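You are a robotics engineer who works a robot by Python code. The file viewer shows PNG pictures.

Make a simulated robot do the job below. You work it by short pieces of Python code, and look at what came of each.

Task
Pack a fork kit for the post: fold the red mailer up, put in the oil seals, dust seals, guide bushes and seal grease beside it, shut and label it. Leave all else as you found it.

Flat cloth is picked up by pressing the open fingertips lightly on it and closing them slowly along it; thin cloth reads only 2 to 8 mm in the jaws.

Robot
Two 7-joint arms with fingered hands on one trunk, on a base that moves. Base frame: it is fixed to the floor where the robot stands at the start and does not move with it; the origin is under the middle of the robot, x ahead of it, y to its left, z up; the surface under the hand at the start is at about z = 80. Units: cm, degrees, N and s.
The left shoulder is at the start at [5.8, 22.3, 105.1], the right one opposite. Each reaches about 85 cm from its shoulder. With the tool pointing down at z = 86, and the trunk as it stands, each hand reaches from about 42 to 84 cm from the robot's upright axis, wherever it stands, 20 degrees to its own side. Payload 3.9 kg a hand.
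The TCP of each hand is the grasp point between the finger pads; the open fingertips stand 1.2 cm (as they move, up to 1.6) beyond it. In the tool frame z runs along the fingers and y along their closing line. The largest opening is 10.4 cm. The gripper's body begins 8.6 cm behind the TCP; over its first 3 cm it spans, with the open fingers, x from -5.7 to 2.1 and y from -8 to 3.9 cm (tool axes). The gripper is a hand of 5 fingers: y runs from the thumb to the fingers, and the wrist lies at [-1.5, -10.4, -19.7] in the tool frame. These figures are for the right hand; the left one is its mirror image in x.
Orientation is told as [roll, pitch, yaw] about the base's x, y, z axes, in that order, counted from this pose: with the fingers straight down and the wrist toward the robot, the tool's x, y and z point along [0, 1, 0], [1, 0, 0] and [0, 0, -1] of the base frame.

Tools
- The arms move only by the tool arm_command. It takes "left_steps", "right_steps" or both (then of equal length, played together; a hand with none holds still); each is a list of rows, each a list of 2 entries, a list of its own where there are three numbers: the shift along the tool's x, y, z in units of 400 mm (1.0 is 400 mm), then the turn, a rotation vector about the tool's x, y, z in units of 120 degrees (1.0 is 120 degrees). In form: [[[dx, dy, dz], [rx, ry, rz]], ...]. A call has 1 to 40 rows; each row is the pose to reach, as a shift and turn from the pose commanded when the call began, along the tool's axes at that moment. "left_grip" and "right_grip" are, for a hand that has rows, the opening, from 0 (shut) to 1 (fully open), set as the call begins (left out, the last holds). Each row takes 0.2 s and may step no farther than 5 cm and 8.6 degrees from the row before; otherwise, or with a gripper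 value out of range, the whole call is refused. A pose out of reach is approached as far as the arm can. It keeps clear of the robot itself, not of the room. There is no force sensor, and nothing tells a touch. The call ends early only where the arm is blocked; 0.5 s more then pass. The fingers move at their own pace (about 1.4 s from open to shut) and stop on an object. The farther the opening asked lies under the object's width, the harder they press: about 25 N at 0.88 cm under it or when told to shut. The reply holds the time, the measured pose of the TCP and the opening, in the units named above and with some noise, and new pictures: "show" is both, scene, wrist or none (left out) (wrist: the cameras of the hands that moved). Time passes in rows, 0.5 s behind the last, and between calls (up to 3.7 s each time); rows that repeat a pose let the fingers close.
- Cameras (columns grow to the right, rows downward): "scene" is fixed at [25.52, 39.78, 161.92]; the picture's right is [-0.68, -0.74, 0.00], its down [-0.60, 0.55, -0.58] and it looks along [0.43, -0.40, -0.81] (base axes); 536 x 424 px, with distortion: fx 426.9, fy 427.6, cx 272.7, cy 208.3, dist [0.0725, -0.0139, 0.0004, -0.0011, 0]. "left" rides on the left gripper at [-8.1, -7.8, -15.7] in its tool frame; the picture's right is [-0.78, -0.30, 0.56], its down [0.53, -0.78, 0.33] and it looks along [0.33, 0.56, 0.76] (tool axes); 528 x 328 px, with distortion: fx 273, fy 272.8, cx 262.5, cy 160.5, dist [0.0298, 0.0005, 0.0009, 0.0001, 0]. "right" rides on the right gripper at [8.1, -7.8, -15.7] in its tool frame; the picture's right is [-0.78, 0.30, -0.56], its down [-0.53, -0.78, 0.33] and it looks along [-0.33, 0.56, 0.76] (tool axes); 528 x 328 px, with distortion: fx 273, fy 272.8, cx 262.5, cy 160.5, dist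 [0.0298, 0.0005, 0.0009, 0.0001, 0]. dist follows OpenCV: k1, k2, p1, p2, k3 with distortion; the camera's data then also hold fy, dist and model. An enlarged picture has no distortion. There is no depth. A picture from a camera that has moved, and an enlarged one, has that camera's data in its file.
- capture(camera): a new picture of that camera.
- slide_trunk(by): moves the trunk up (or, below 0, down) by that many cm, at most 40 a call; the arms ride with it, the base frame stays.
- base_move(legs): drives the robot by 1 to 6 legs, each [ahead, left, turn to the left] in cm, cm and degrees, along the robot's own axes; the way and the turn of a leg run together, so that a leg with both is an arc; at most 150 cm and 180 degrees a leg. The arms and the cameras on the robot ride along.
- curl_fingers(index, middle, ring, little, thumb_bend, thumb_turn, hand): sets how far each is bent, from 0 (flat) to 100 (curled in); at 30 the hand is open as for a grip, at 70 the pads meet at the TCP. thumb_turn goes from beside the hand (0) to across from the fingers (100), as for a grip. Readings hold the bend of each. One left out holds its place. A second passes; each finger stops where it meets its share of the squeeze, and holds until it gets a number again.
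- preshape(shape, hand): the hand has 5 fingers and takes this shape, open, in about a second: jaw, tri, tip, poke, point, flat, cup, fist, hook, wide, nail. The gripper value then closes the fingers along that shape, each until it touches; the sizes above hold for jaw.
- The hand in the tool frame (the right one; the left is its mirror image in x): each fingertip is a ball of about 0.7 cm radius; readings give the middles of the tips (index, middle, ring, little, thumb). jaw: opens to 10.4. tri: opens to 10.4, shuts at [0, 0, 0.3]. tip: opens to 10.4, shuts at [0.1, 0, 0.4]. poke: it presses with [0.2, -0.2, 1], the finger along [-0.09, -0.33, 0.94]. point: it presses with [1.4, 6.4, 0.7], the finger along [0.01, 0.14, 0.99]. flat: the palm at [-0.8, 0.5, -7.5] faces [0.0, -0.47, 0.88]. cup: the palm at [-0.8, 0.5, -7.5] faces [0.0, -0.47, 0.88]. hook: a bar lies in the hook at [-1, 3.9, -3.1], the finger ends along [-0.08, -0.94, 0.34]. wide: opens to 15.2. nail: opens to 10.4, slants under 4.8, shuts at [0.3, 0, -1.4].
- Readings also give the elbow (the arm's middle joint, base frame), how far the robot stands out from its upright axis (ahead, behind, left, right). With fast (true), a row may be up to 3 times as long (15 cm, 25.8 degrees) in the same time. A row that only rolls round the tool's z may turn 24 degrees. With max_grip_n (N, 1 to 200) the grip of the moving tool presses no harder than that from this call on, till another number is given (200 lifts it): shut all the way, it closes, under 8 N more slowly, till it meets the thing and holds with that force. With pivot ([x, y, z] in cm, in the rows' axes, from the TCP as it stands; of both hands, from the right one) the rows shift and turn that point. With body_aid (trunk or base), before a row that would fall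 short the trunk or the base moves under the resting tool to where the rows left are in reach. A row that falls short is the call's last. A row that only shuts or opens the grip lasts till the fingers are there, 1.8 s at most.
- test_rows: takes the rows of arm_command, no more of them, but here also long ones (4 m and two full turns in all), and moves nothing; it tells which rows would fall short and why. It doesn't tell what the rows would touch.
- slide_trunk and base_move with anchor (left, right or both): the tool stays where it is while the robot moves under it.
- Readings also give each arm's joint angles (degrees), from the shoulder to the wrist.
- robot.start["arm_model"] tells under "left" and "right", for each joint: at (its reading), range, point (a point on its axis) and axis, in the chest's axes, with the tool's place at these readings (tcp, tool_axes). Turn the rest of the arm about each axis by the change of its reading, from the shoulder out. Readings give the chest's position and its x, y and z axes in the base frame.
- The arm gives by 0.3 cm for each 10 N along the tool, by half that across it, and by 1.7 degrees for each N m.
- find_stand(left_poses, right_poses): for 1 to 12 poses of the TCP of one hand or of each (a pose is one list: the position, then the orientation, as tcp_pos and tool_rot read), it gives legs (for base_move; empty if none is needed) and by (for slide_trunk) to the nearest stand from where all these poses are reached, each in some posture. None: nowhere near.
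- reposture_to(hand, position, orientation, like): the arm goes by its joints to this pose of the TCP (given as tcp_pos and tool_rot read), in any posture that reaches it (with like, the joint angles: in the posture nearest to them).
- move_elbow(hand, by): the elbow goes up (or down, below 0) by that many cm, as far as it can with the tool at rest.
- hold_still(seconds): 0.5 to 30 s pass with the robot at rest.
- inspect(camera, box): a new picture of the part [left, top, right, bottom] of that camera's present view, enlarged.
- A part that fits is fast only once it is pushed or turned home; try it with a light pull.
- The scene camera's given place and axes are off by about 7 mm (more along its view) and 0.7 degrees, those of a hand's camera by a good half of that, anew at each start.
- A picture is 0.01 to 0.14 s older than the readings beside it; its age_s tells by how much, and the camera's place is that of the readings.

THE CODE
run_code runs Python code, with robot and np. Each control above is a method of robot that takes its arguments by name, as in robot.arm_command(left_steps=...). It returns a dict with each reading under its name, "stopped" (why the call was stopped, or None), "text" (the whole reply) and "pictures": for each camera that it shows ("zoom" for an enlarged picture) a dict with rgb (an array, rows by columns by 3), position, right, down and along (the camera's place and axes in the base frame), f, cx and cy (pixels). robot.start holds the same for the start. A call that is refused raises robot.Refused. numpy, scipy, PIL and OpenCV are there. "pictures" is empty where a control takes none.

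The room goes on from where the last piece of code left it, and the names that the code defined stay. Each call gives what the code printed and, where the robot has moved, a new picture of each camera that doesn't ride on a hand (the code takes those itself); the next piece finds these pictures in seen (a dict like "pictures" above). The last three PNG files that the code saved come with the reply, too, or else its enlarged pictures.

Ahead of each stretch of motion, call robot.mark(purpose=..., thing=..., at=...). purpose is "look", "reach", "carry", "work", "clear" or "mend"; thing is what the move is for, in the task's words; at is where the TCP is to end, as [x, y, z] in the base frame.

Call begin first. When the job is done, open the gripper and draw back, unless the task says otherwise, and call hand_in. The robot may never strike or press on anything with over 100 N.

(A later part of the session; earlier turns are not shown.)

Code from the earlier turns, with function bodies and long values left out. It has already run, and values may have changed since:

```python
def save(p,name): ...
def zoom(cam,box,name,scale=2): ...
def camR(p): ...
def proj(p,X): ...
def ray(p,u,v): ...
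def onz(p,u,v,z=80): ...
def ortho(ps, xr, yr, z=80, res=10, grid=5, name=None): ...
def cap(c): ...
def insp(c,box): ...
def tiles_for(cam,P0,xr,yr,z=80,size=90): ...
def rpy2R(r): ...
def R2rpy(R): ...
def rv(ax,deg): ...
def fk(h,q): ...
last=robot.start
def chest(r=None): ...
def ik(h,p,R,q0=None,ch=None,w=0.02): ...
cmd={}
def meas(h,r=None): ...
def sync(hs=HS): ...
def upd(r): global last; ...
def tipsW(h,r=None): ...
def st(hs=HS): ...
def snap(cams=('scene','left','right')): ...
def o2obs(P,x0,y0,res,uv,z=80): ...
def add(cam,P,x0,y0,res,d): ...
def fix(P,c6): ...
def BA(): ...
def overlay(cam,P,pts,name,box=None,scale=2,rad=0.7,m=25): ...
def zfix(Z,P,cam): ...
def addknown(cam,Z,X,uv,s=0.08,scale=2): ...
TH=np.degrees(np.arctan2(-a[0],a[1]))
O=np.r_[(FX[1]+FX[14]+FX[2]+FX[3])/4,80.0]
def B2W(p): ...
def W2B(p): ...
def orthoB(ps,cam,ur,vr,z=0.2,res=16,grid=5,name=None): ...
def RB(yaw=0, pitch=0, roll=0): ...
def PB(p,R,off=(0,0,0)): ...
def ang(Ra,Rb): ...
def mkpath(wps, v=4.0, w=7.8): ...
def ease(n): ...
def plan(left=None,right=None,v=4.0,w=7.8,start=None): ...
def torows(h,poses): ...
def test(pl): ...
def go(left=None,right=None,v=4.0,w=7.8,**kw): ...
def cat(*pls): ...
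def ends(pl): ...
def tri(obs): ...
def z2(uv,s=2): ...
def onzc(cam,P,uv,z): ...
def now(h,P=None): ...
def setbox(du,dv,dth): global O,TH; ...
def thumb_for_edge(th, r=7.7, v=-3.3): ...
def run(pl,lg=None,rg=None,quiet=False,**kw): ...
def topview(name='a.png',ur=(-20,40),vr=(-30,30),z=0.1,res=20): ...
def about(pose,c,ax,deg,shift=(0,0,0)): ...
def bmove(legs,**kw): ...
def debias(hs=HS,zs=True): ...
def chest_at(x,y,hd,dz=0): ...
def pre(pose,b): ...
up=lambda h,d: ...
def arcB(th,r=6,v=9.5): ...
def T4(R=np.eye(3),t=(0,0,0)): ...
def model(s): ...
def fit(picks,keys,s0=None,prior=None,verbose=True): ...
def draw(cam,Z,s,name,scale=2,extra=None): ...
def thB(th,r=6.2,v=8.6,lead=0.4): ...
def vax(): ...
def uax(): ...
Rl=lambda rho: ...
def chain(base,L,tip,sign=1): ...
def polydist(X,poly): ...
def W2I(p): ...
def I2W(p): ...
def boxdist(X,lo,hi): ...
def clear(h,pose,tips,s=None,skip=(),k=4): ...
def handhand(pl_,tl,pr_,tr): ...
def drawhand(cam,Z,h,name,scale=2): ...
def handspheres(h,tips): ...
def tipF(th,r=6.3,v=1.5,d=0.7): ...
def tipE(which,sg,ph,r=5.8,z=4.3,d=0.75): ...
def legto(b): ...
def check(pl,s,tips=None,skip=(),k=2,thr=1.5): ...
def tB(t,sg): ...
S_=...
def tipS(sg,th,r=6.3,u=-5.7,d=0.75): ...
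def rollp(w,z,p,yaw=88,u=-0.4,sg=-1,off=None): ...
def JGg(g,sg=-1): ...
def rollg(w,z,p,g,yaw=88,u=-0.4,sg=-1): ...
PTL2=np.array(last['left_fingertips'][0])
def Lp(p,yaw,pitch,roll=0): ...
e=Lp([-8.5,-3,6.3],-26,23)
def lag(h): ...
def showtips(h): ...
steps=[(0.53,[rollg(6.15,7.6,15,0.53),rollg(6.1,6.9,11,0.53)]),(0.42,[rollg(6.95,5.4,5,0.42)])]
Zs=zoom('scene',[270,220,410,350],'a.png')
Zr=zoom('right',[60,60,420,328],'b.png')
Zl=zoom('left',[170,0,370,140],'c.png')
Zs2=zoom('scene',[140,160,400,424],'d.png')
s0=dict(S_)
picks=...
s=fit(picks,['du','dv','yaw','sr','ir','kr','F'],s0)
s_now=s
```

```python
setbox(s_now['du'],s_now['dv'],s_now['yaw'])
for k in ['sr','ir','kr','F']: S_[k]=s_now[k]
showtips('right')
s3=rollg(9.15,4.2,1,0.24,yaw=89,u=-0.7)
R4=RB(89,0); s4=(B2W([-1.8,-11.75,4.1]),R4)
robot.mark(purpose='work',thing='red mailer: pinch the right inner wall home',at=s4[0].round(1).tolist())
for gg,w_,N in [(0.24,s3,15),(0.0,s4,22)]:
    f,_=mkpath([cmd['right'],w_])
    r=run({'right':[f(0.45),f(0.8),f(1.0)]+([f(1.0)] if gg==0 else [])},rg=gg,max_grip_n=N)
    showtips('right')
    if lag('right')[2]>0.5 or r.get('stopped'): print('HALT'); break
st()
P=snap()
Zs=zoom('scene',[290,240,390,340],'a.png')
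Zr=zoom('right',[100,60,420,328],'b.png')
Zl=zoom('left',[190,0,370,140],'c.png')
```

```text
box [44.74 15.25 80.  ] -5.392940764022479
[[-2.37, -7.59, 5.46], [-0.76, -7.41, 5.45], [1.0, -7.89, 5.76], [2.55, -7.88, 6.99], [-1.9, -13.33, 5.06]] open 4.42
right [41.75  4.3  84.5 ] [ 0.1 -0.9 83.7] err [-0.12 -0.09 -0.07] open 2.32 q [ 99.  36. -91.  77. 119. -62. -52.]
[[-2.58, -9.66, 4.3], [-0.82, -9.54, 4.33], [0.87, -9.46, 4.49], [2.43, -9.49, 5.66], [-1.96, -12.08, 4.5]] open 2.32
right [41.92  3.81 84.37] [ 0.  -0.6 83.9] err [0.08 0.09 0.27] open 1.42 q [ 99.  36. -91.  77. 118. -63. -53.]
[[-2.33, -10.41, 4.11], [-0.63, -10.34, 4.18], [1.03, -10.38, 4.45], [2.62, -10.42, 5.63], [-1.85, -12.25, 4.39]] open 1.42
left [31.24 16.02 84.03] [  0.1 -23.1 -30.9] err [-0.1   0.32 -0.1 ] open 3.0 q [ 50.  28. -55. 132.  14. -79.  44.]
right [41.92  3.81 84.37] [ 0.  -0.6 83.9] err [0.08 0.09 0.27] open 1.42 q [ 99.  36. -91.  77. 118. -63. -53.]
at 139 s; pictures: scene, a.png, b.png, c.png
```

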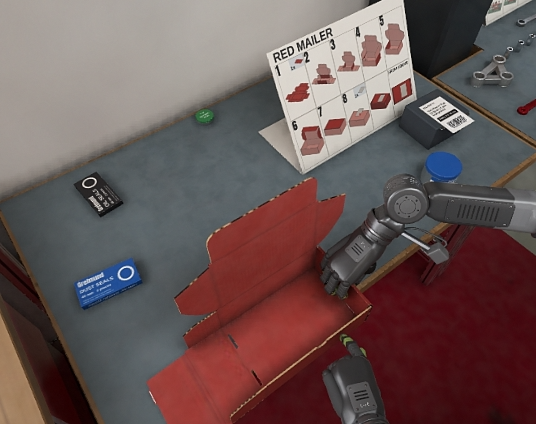

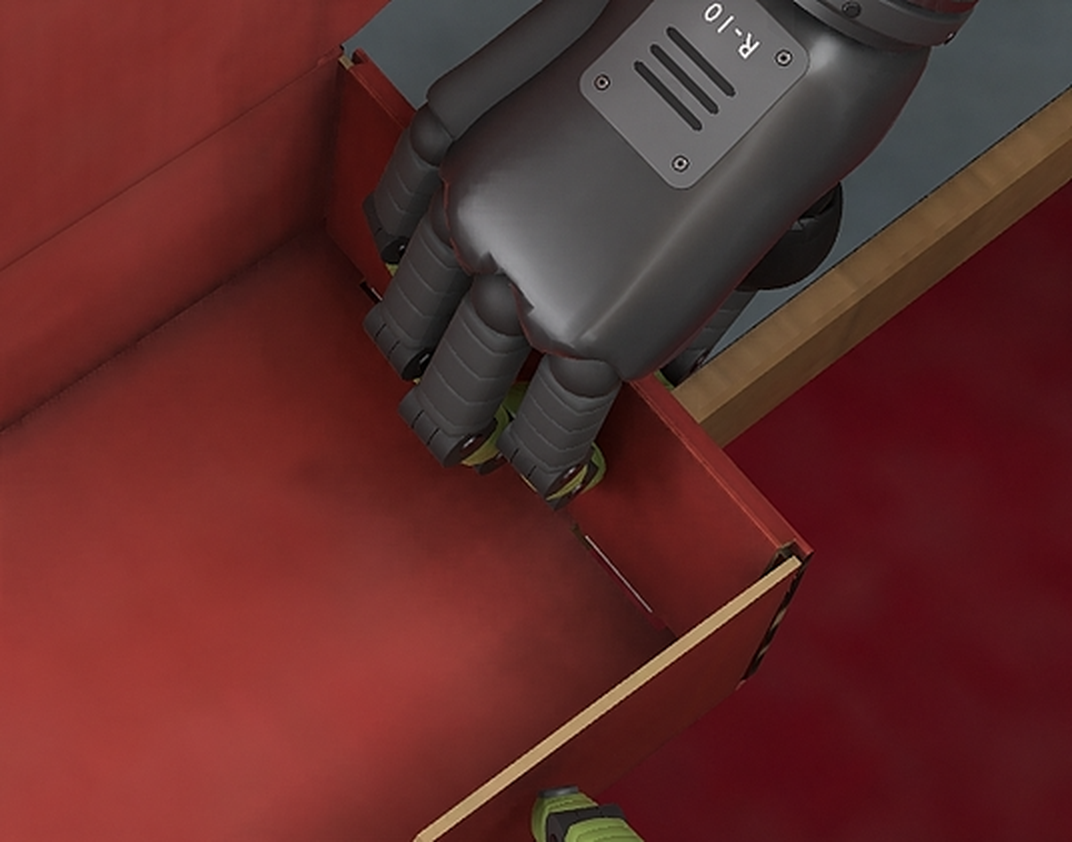

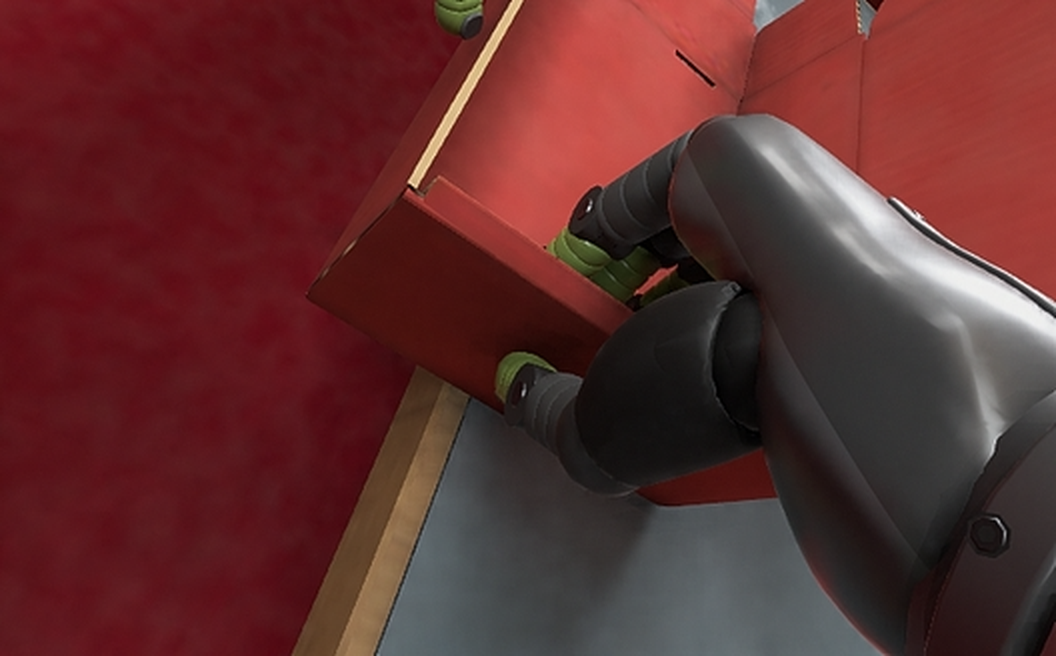

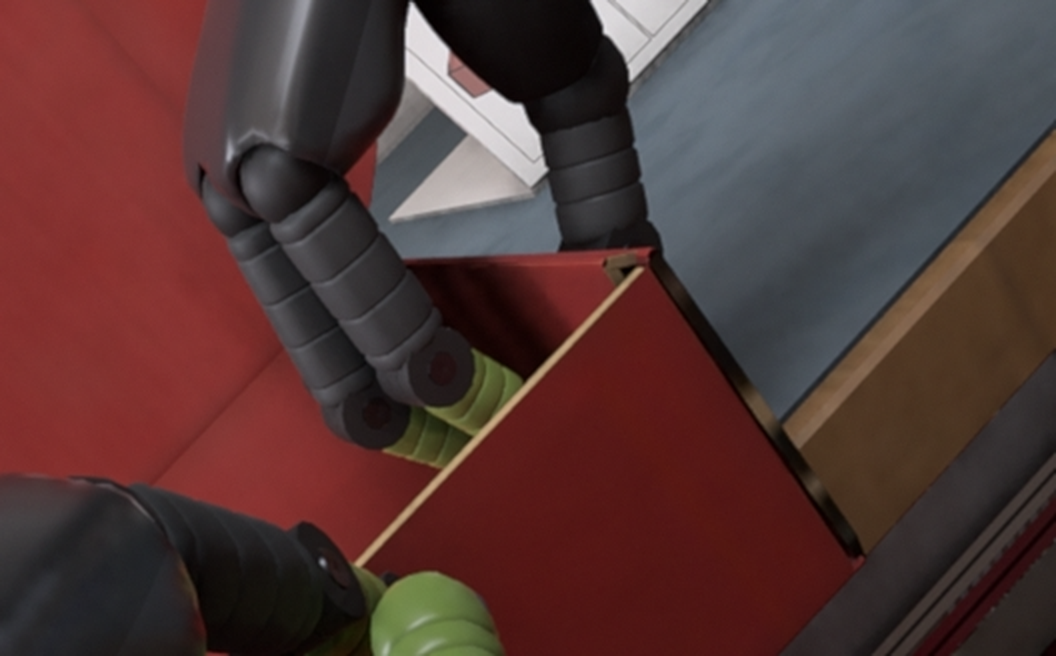

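```python
Za=zoom('scene',[330,280,365,308],'a.png')
Zb=zoom('scene',[310,250,345,278],'b.png')
Zc=zoom('left',[280,25,320,60],'c.png')
```

```text
at 139 s; pictures: a.png, b.png, c.png
```

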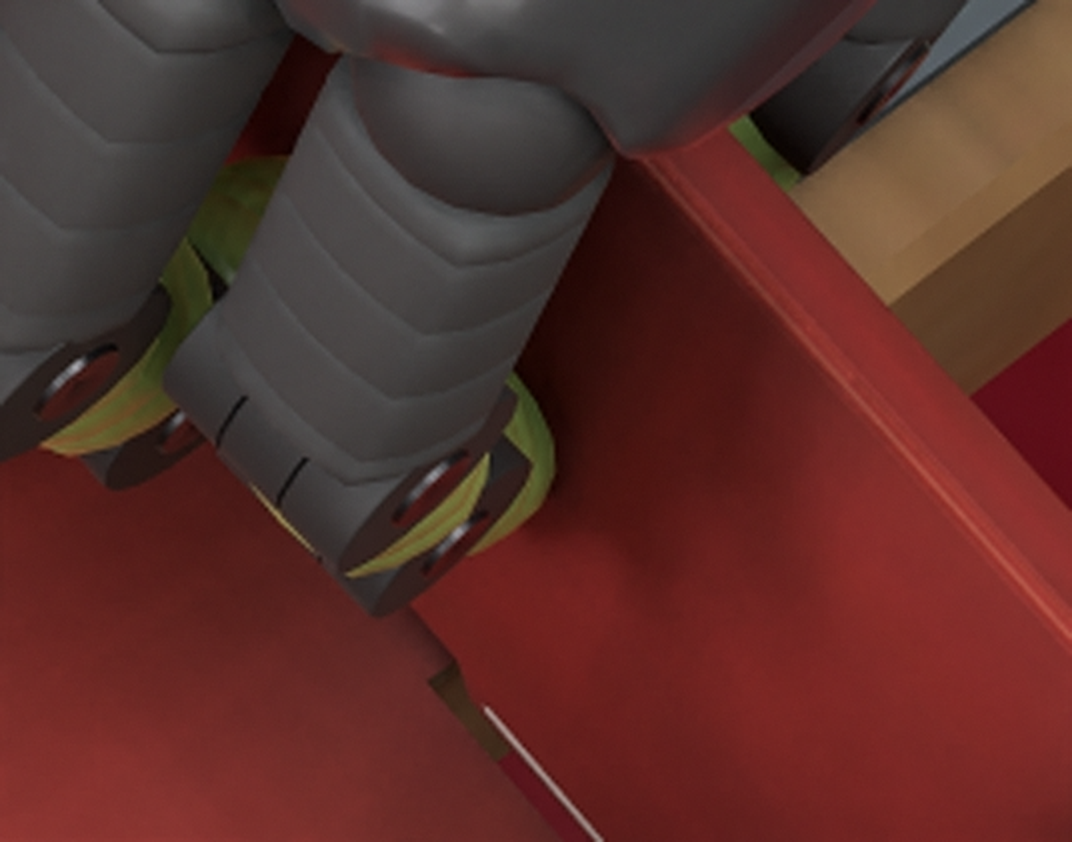

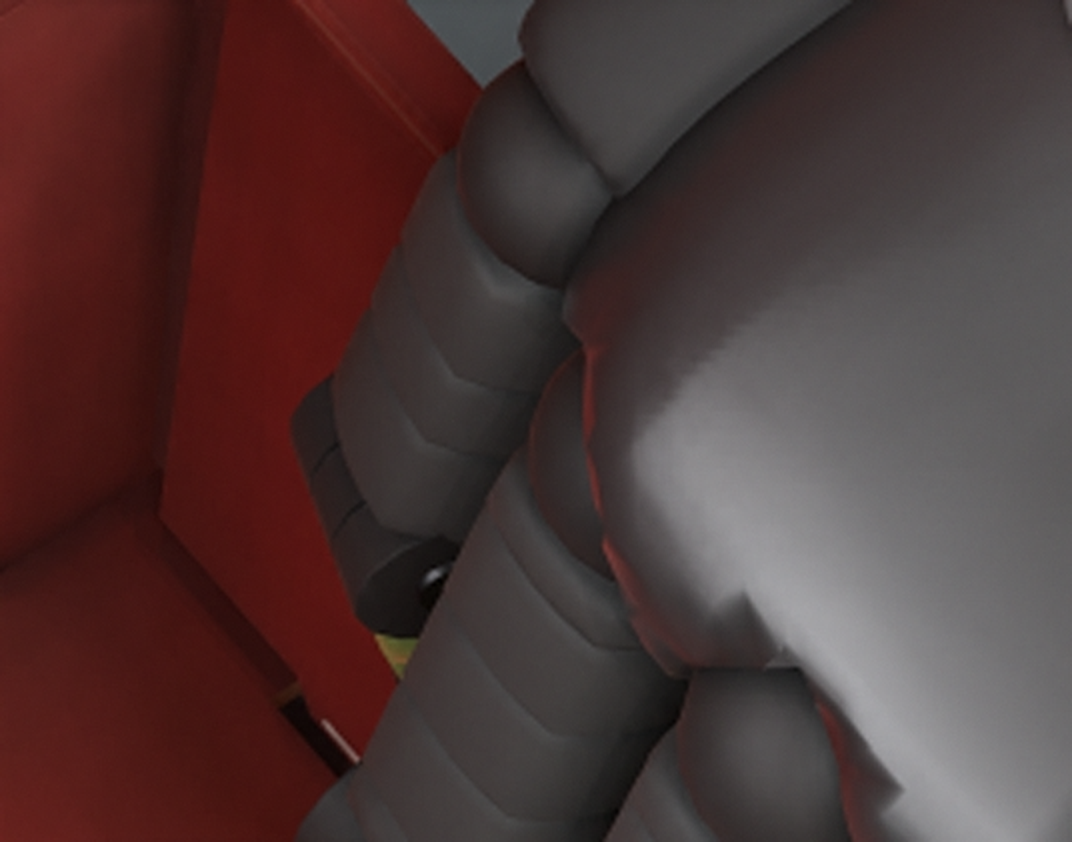

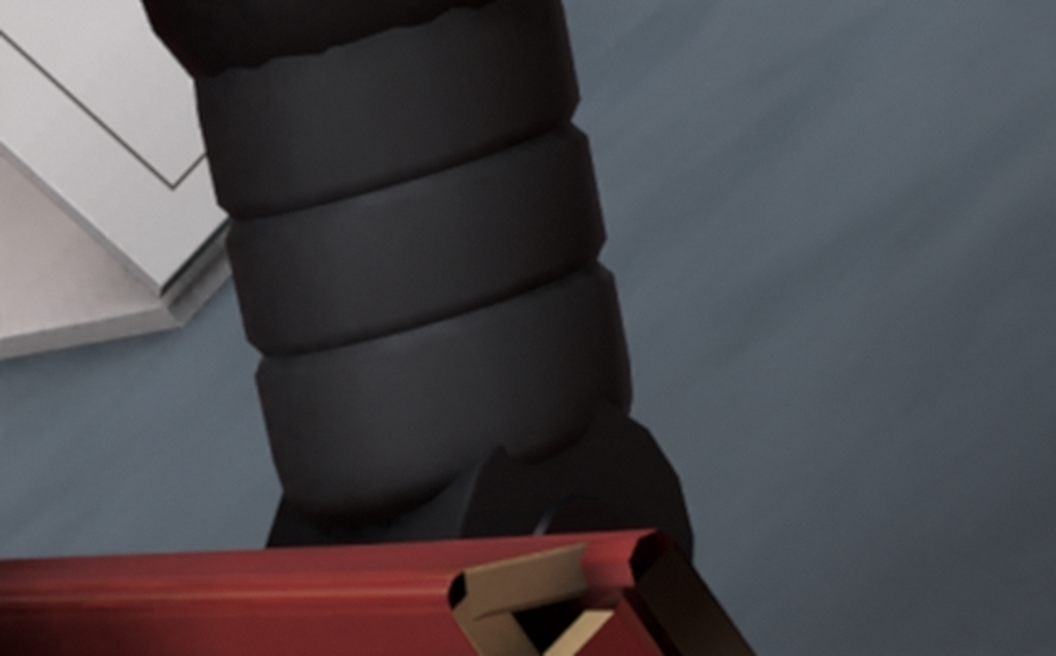

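```python
Za=zoom('scene',[338,296,366,318],'a.png')
s0=dict(S_); s0.update(sr=90,ir=181,F=90,kr=0)
Zs2=zoom('scene',[140,160,400,424],'b.png')
picks=[('scene',Zs,{('ir',2):(325,232),('ir',0):(783,546),('sr',1):(813,553),('sr',2):(358,47),('F',3):(798,562),('sr',0):(738,688)}),
('right',Zr,{('ir',0):(438,178),('sr',1):(405,192),('sr',0):(306,297),('sr',3):(660,506),('F',3):(413,187)}),
('left',Zl,{('ir',0):(606,262),('sr',1):(655,251),('sr',0):(863,561),('F',3):(641,269)})]
s=fit(picks,['du','dv','yaw','sr','ir','kr','F'],s0)
draw('scene',Zs,s,'c.png'); draw('scene',Zs2,s,'b.png'); s_now=s
```

```text
{'du': 0.42, 'dv': 0.35, 'yaw': -1.91, 'sr': 89.4, 'ir': 178.75, 'kr': -16.62, 'F': 89.29} rms 0.083 max 0.22
at 139 s; pictures: a.png, c.png, b.png
```

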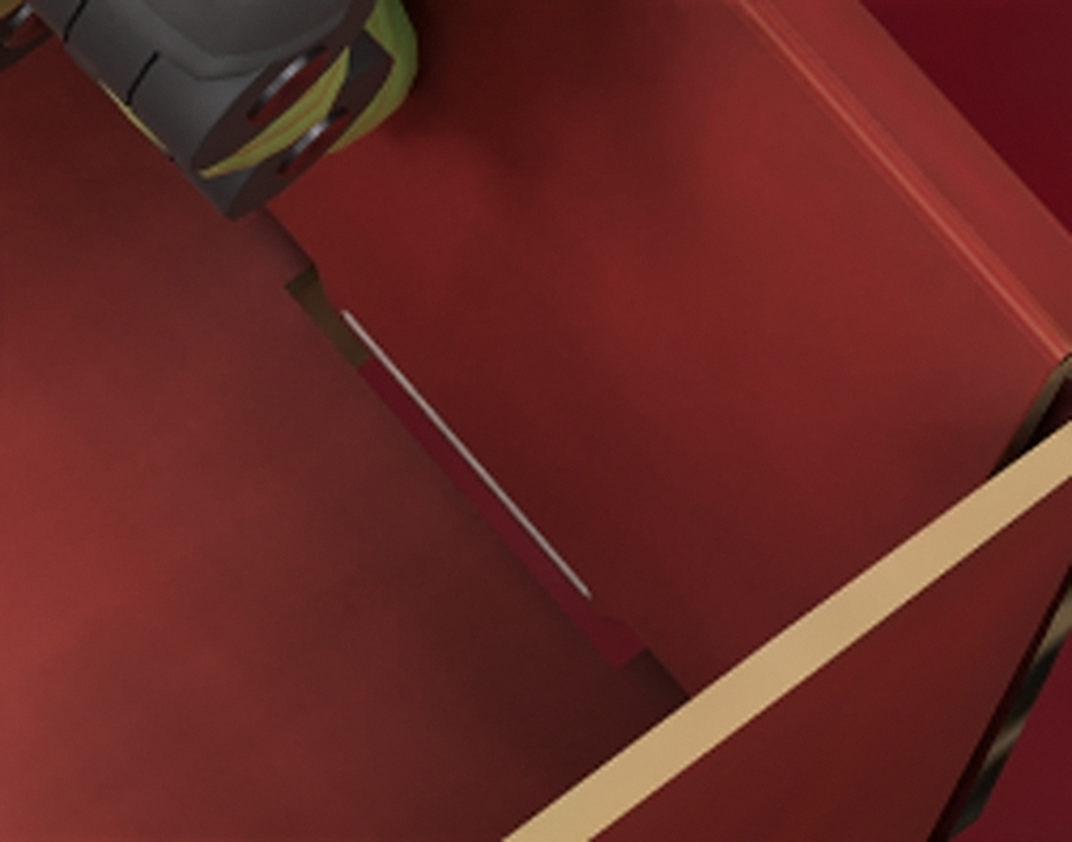

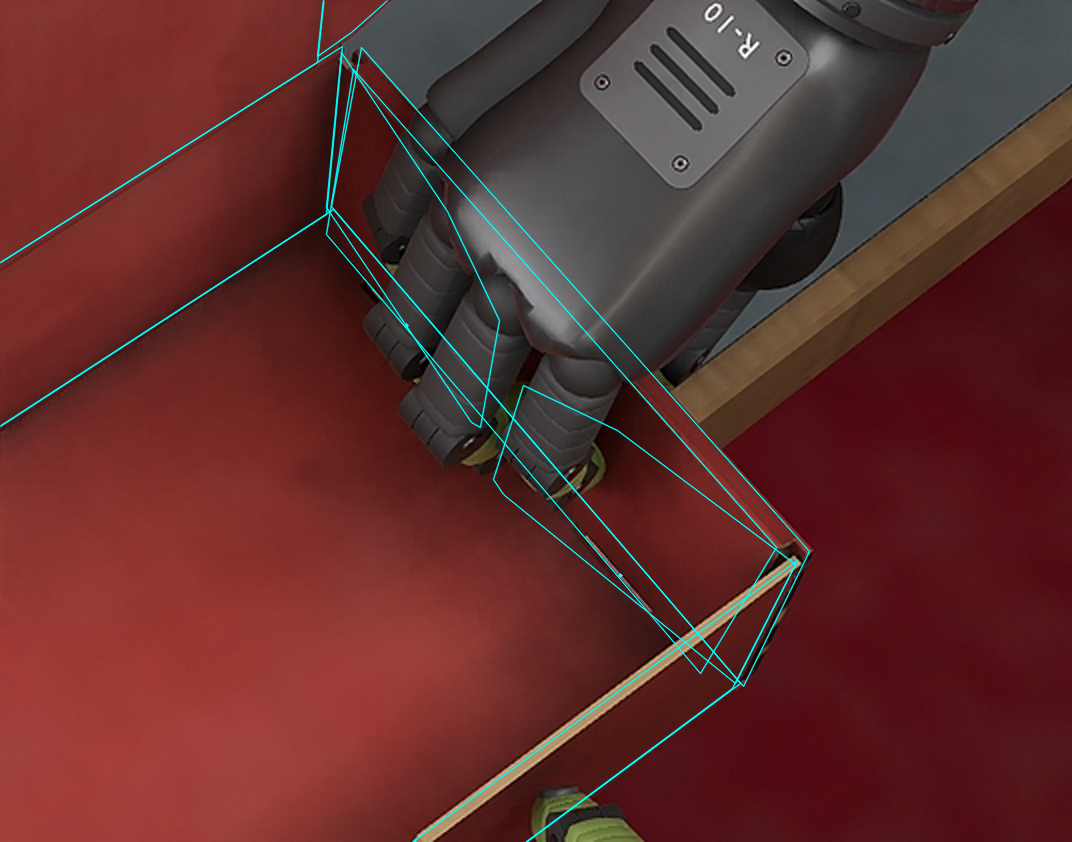

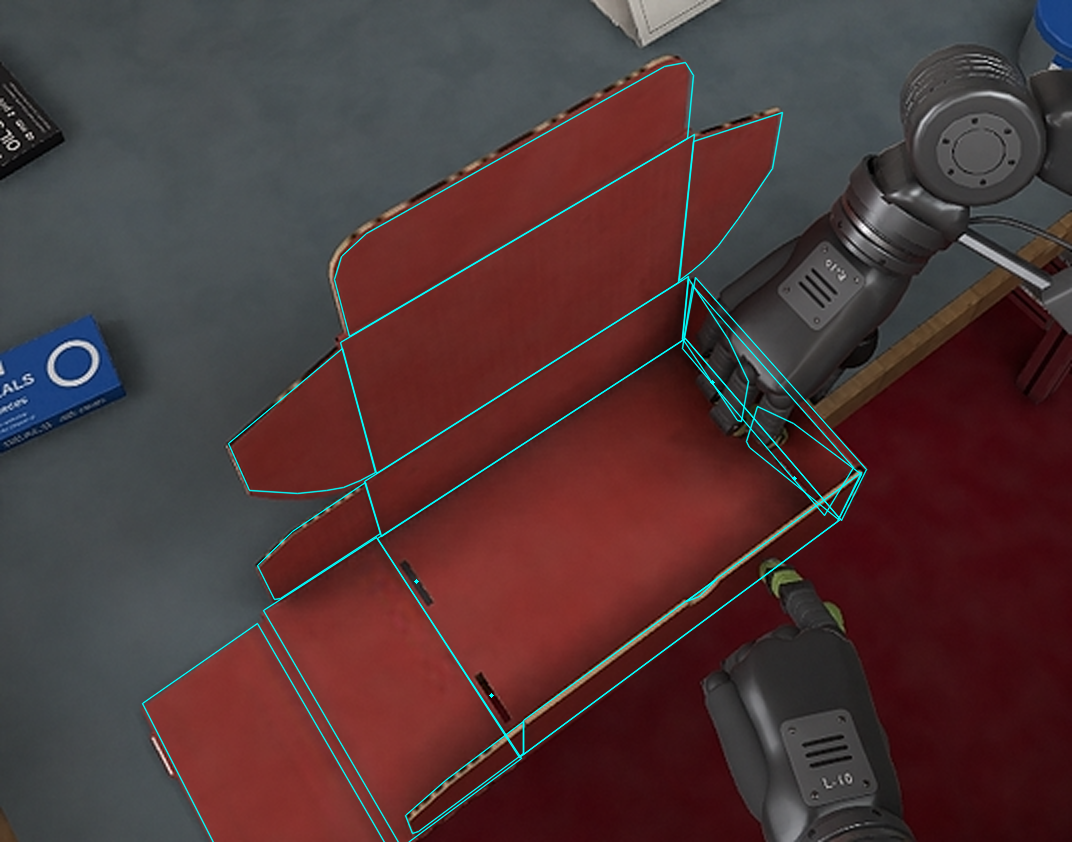

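```python
p0,R0=cmd['right']
robot.mark(purpose='work',thing='red mailer: seat the right tabs in their slots',at=(p0+[0,0,-0.45]).round(1).tolist())
r=run({'right':[(p0+[0,0,-0.25],R0),(p0+[0,0,-0.45],R0)]})
showtips('right')
Za=zoom('scene',[338,296,366,318],'a.png')
robot.mark(purpose='clear',thing='red mailer: right wall',at=(p0+[0,0,0.3]).round(1).tolist())
pp=p0+vax()*0.55+[0,0,0.2]
r=run({'right':[(p0+vax()*0.3+[0,0,0.0],R0),(pp,R0),(pp,R0)]},rg=0.33)
showtips('right')
Zb=zoom('scene',[338,296,366,318],'b.png')
Zs=zoom('scene',[290,240,390,340],'c.png')
```

```text
right [41.9   3.84 84.38] [-0.1 -0.6 83.8] err [0.06 0.12 0.73] open 1.24 q [ 98.  36. -91.  77. 118. -63. -53.]
[[-2.24, -10.39, 4.07], [-0.62, -10.5, 4.09], [0.99, -10.43, 4.49], [2.45, -10.45, 5.63], [-1.76, -12.29, 4.29]] open 1.24
right [41.96  4.08 84.35] [-0.1 -0.2 83.8] err [ 0.07 -0.19  0.05] open 3.24 q [ 99.  35. -91.  76. 118. -63. -52.]
[[-2.12, -8.88, 4.0], [-0.58, -8.86, 4.01], [1.05, -9.12, 4.48], [2.49, -9.0, 5.68], [-1.74, -13.62, 4.03]] open 3.24
at 141 s; pictures: scene, a.png, b.png, c.png
```

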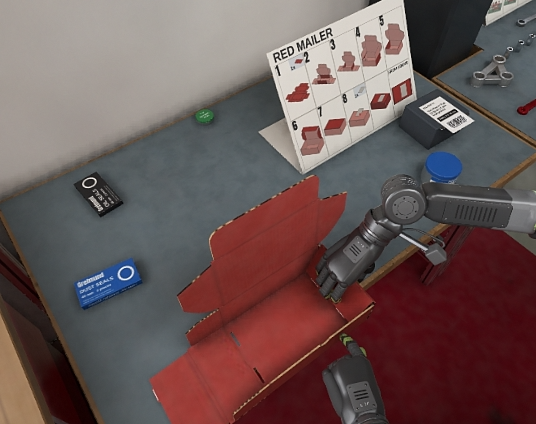

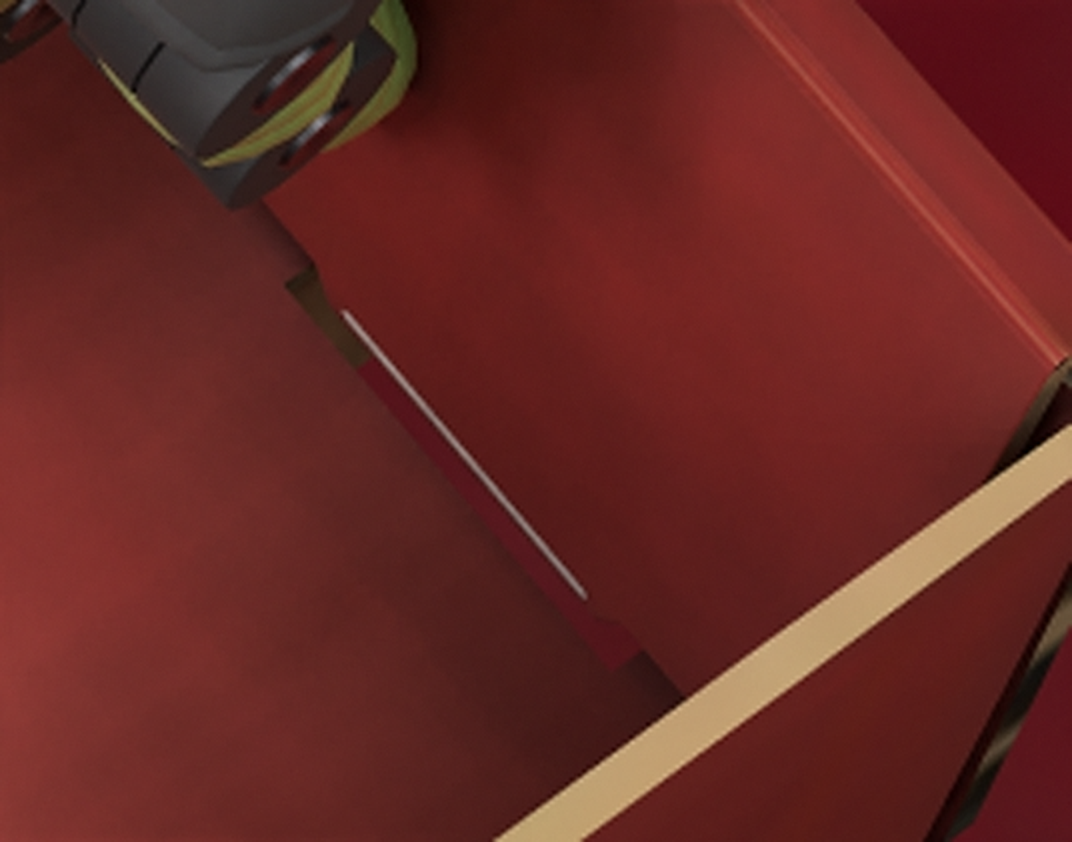

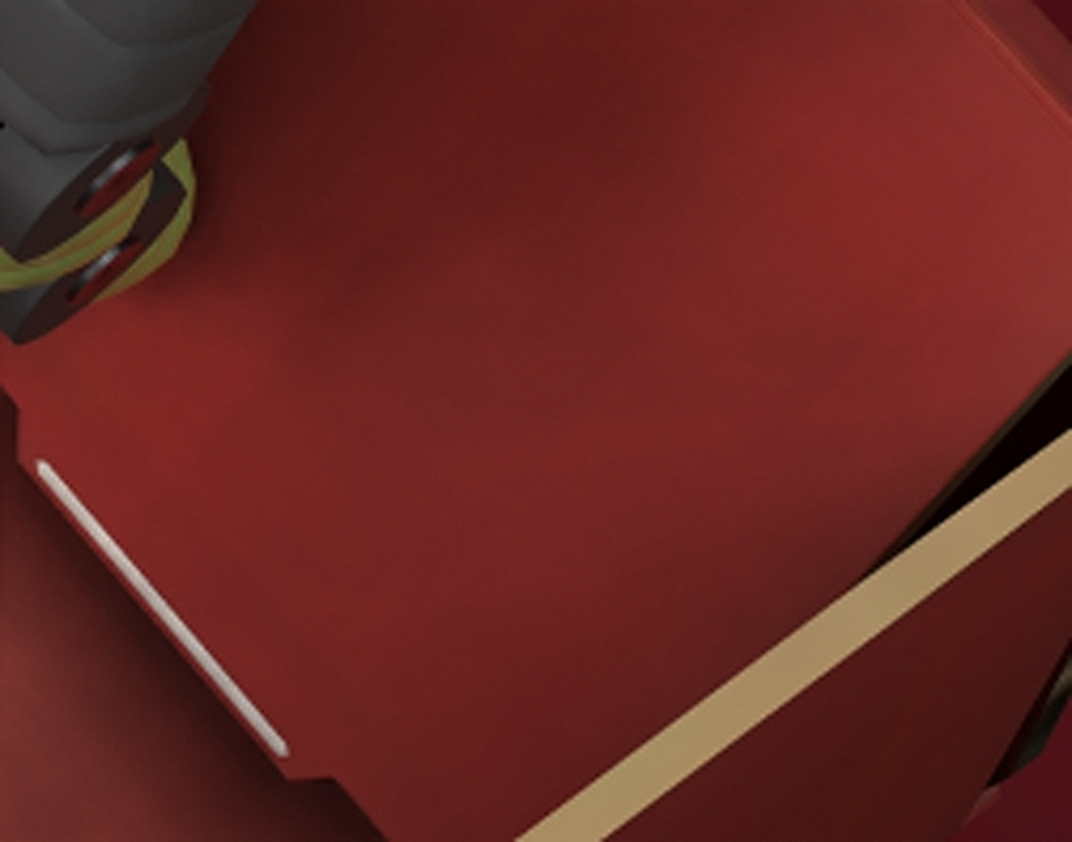

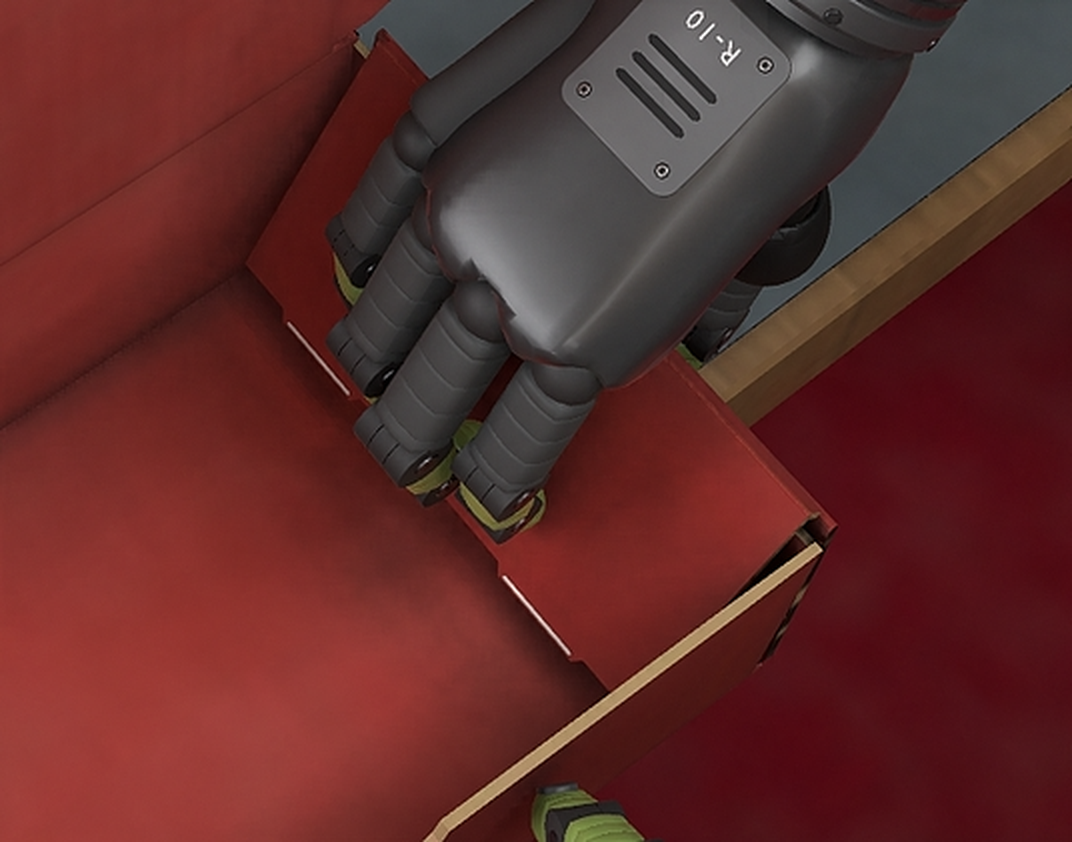

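```python
setbox(s_now['du'],s_now['dv'],s_now['yaw'])
Zs2=zoom('scene',[140,160,400,424],'a.png')
Zr=zoom('right',[100,60,420,328],'b.png')
Zl=zoom('left',[250,10,370,110],'c.png')
for vv in (-18,-12,0,12,18,25):
    a=W2I(B2W([0,vv,0])); b=W2I(B2W([1,vv,0])); print(vv,'edge u',round((-17.3-a[0])/(b[0]-a[0]),2))
```

```text
box [45.19 15.56 80.  ] -7.299401655101597
-18 edge u -2.08
-12 edge u -2.26
0 edge u -2.62
12 edge u -2.98
18 edge u -3.16
25 edge u -3.37
at 141 s; pictures: a.png, b.png, c.png
```

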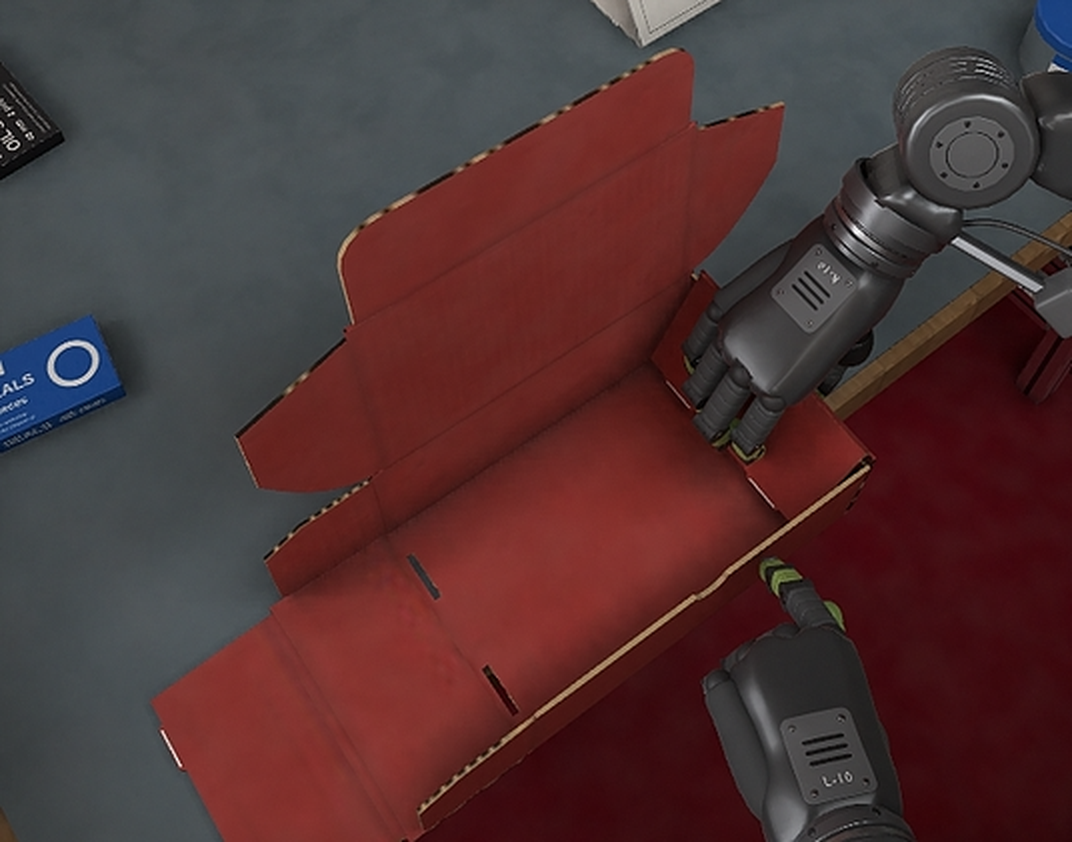

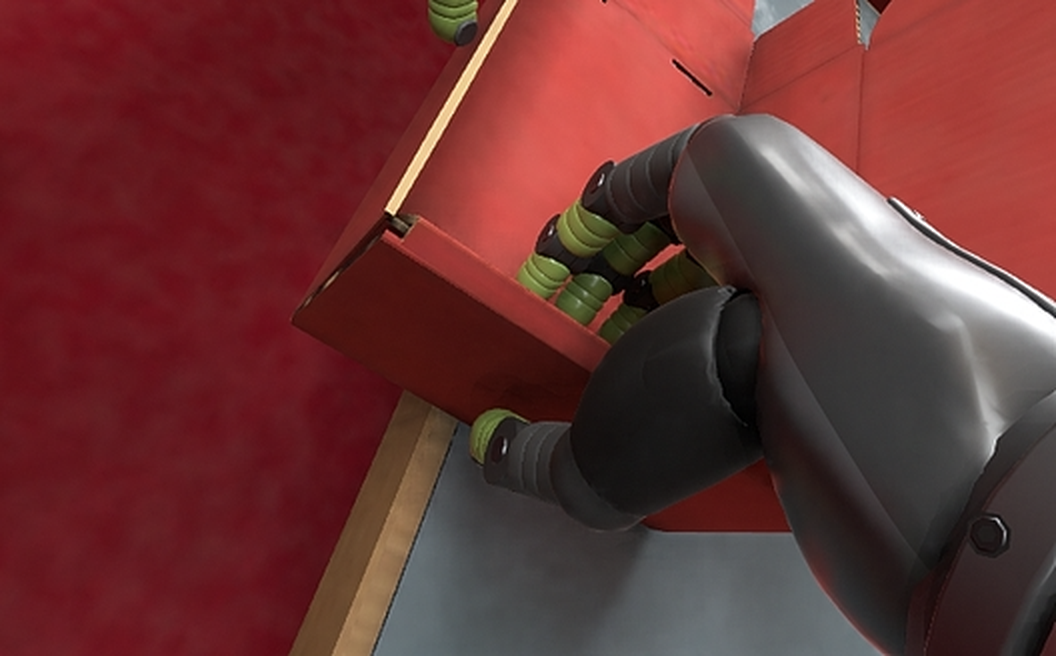

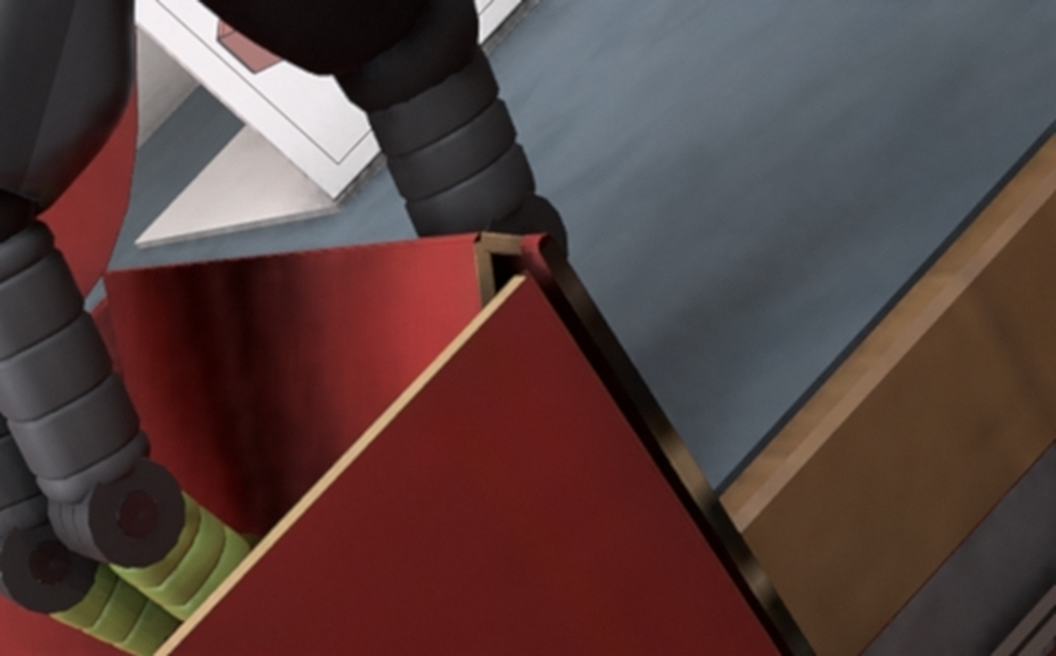

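```python
s0=dict(S_); s0.update(sr=88,ir=155,F=89,kr=-20)
picks=[('scene',Zs2,{('wl',6):(236,437),('wr',6):(784,103),('il',2):(153,702),('slotBl',0):(424,576),('slotFl',0):(500,690),('eBl',3):(264,560),('ir',2):(651,357),('sr',1):(875,458),('F',3):(868,466),('sr',0):(849,513),('eFl',3):(418,811)}),
('right',Zr,{('ir',0):(418,216),('sr',1):(381,234),('sr',0):(291,322),('sr',3):(650,530),('F',3):(390,212),('slotBl',0):(692,77)}),
('left',Zl,{('ir',0):(483,237),('sr',1):(548,238),('F',3):(520,277),('ir',3):(106,273)})]
s=fit(picks,['du','dv','dz','yaw','roll','tilt','sr','ir','kr','F','B','L'],s0)
draw('scene',Zs2,s,'a.png'); draw('right',Zr,s,'b.png'); draw('left',Zl,s,'c.png'); s_now=s
```

```text
{'du': -0.04, 'dv': -0.54, 'dz': -0.06, 'yaw': 0.44, 'roll': 0.11, 'tilt': -0.13, 'sr': 88.15, 'ir': 153.59, 'kr': -25.03, 'F': 88.88, 'B': 84.79, 'L': 2.79} rms 0.087 max 0.25
at 141 s; pictures: a.png, b.png, c.png
```

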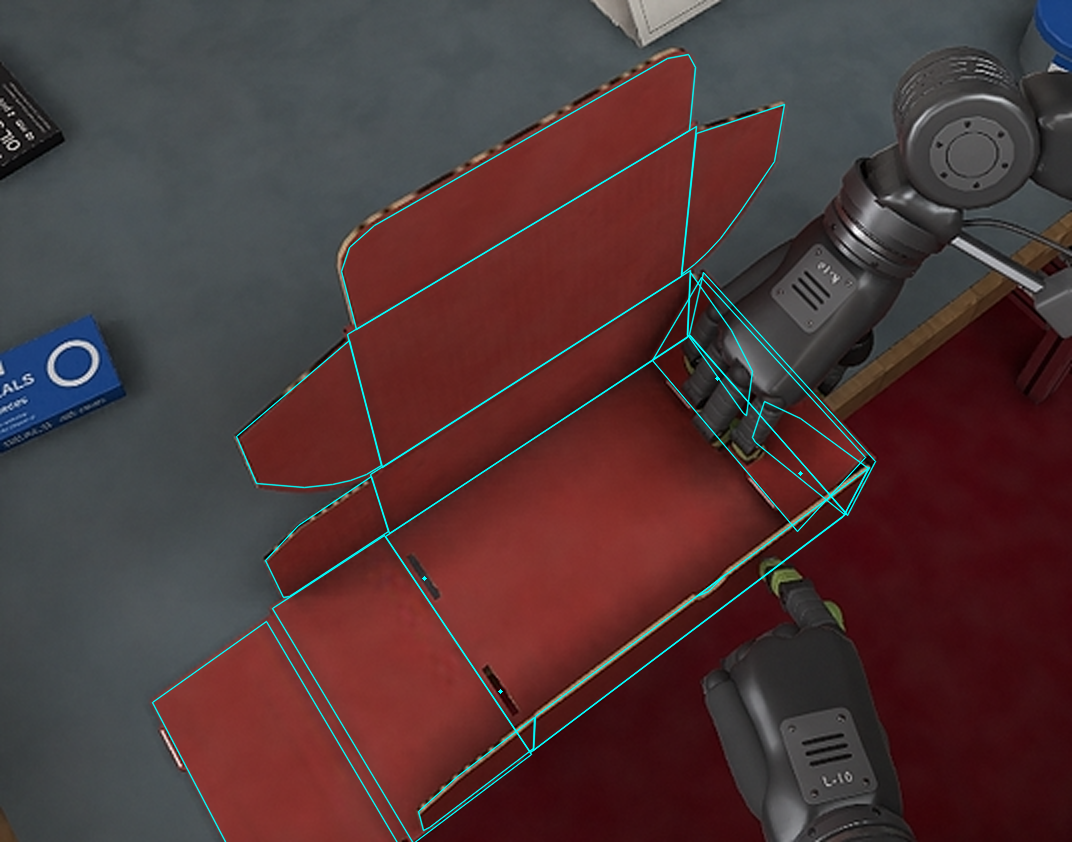

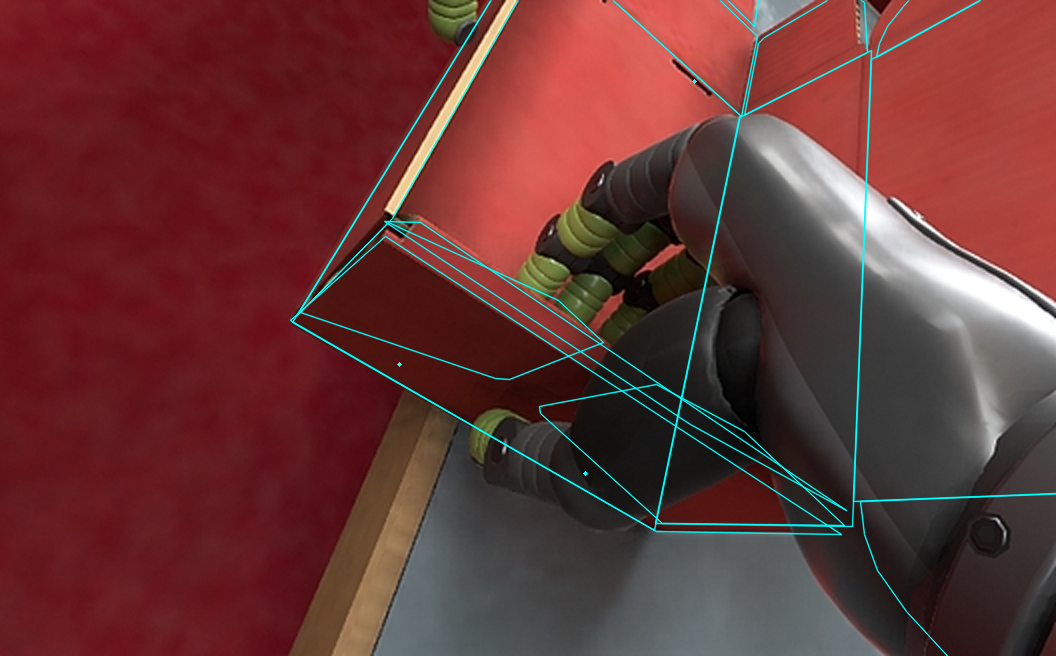

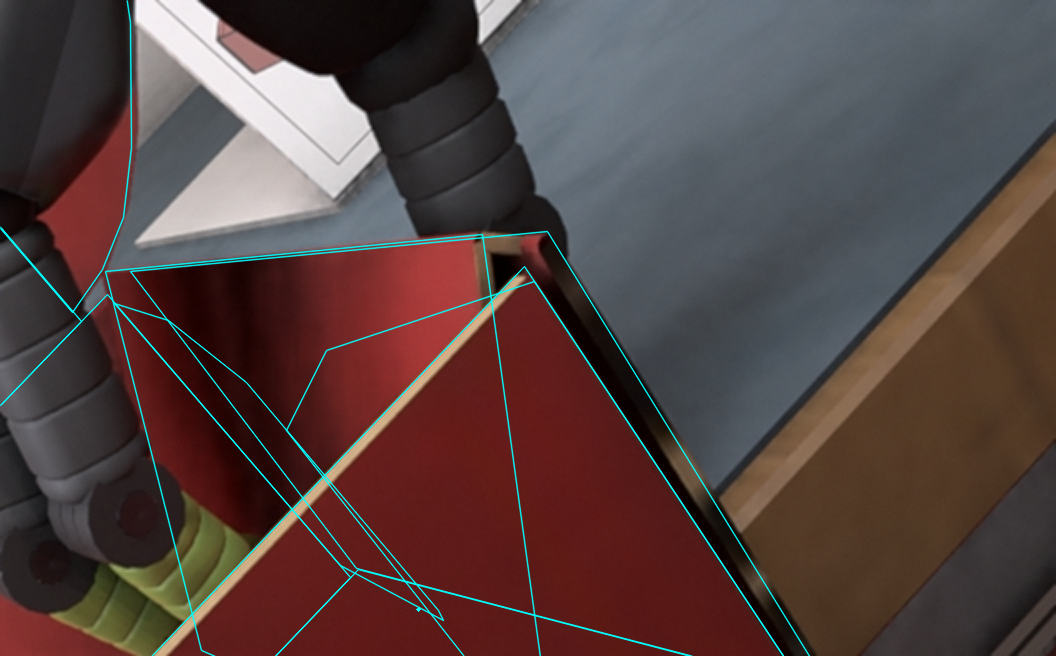

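```python
setbox(s_now['du'],s_now['dv'],s_now['yaw'])
for k in ['sr','ir','kr','F']: S_[k]=s_now[k]
print(W2B(cmd['right'][0]),R2rpy(cmd['right'][1]))
pin=(B2W([-1.7,-11.75,4.15]),RB(90,0))
piv=B2W([0,18,0]); Rz=rv([0,0,1],9)
drag=[(piv+rv([0,0,1],a)@(pin[0]-piv),rv([0,0,1],a)@pin[1]) for a in (3,6,9)]
print([d[0].round(1) for d in drag])
PK=np.array([-0.2,-0.2,0.3])
O_,TH_=O.copy(),TH
O=piv+Rz@(O-piv); TH=TH+9
pk=lambda z,u=-6.0,w=11.15,yaw=-30,p=22: PB([u,-w,z],RB(yaw,p),PK)
pre_=pk(11.5,-7.5,10.5); prs=pk(7.8)
O,TH=O_,TH_
pl=plan(left=[Lp([-10.2,-3.5,7.5],-26,23),pre_],right=[pin]+drag,v=2.2,w=4)
print(len(pl['left'])); t=test(pl)
t=test(plan(left=[pre_,prs],right=drag))
print(W2B(cmd['left'][0]),W2B(pre_[0]))
```

```text
box [45.08 15.03 80.  ] -6.856371778812793
[ -1.88 -11.07   4.3 ] [ 0.    0.   83.61]
[array([43.5,  3.3, 84.2]), array([45.1,  3.2, 84.2]), array([46.6,  3.1, 84.2])]
15
every row is in reach
left fingertips at the last pose, as now bent (base frame): [[45.1, 0.9, 94.0], [38.5, 6.4, 96.9], [39.0, 8.0, 97.3], [39.5, 9.5, 97.6], [41.2, 1.1, 96.1]]
right fingertips at the last pose, as now bent (base frame): [[46.1, 5.8, 83.8], [47.7, 5.8, 83.8], [49.3, 5.6, 84.2], [50.8, 5.8, 85.5], [46.8, 0.6, 83.9]]
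every row is in reach
left fingertips at the last pose, as now bent (base frame): [[46.7, 0.3, 90.3], [40.1, 5.8, 93.2], [40.5, 7.4, 93.6], [41.0, 8.9, 93.9], [42.7, 0.5, 92.4]]
right fingertips at the last pose, as now bent (base frame): [[46.1, 5.8, 83.8], [47.7, 5.8, 83.8], [49.3, 5.6, 84.2], [50.8, 5.8, 85.5], [46.8, 0.6, 83.9]]
[-13.72  -0.97   4.13] [ -2.81 -11.16  11.85]
at 141 s; pictures: scene
```

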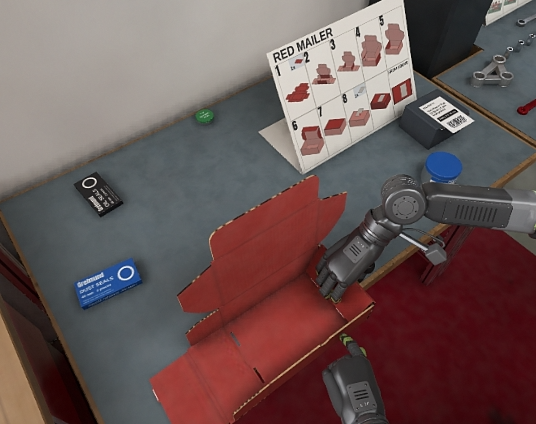

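```python
robot.mark(purpose='carry',thing='red mailer: pinch the right wall and slide it onto the bench',at=drag[-1][0].round(1).tolist())
f,_=mkpath([cmd['right'],pin])
pl=plan(right=drag,v=1.2,w=3,start={'right':pin})
pl={'right':[f(0.6),pin,pin]+pl['right']}
r=run(pl,rg=0.0,max_grip_n=18)
showtips('right')
robot.mark(purpose='reach',thing='red mailer: top strip of the right wall',at=prs[0].round(1).tolist())
r=upd(robot.preshape(shape='poke',hand='left')); print(last['left_fingertips'],last['left_bend'])
st()
Zs2=zoom('scene',[140,140,400,424],'a.png')
Zr=zoom('right',[100,60,420,328],'b.png')
Zl=zoom('left',[150,0,400,170],'c.png')
```

```text
right [46.67  3.29 84.11] [-0.1  0.  92.3] err [ 0.03  0.18 -0.04] open 1.54 q [ 98.  25. -89.  54. 123. -75. -71.]
[[2.19, -10.16, 3.83], [3.85, -9.8, 3.85], [5.34, -9.44, 4.18], [6.84, -9.24, 5.33], [3.11, -11.9, 4.17]] open 1.54
[[-0.24, 0.22, 0.41], [0.86, -0.44, -4.87], [2.54, -0.78, -5.64], [3.77, -0.87, -6.19], [-0.66, -0.26, -3.98]] [70.0, 94.0, 96.0, 97.0, 100.0, 100.0]
left [31.31 15.69 84.12] [  0.1 -23.1 -30.8] err [-0.03 -0.01 -0.01] open 0.03 q [ 50.  28. -54. 133.  14. -79.  44.]
right [46.57  3.15 84.1 ] [ 0.1 -0.2 92.1] err [-0.07  0.04 -0.05] open 1.46 q [ 98.  25. -88.  54. 123. -75. -70.]
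at 144 s; pictures: scene, a.png, b.png, c.png
```

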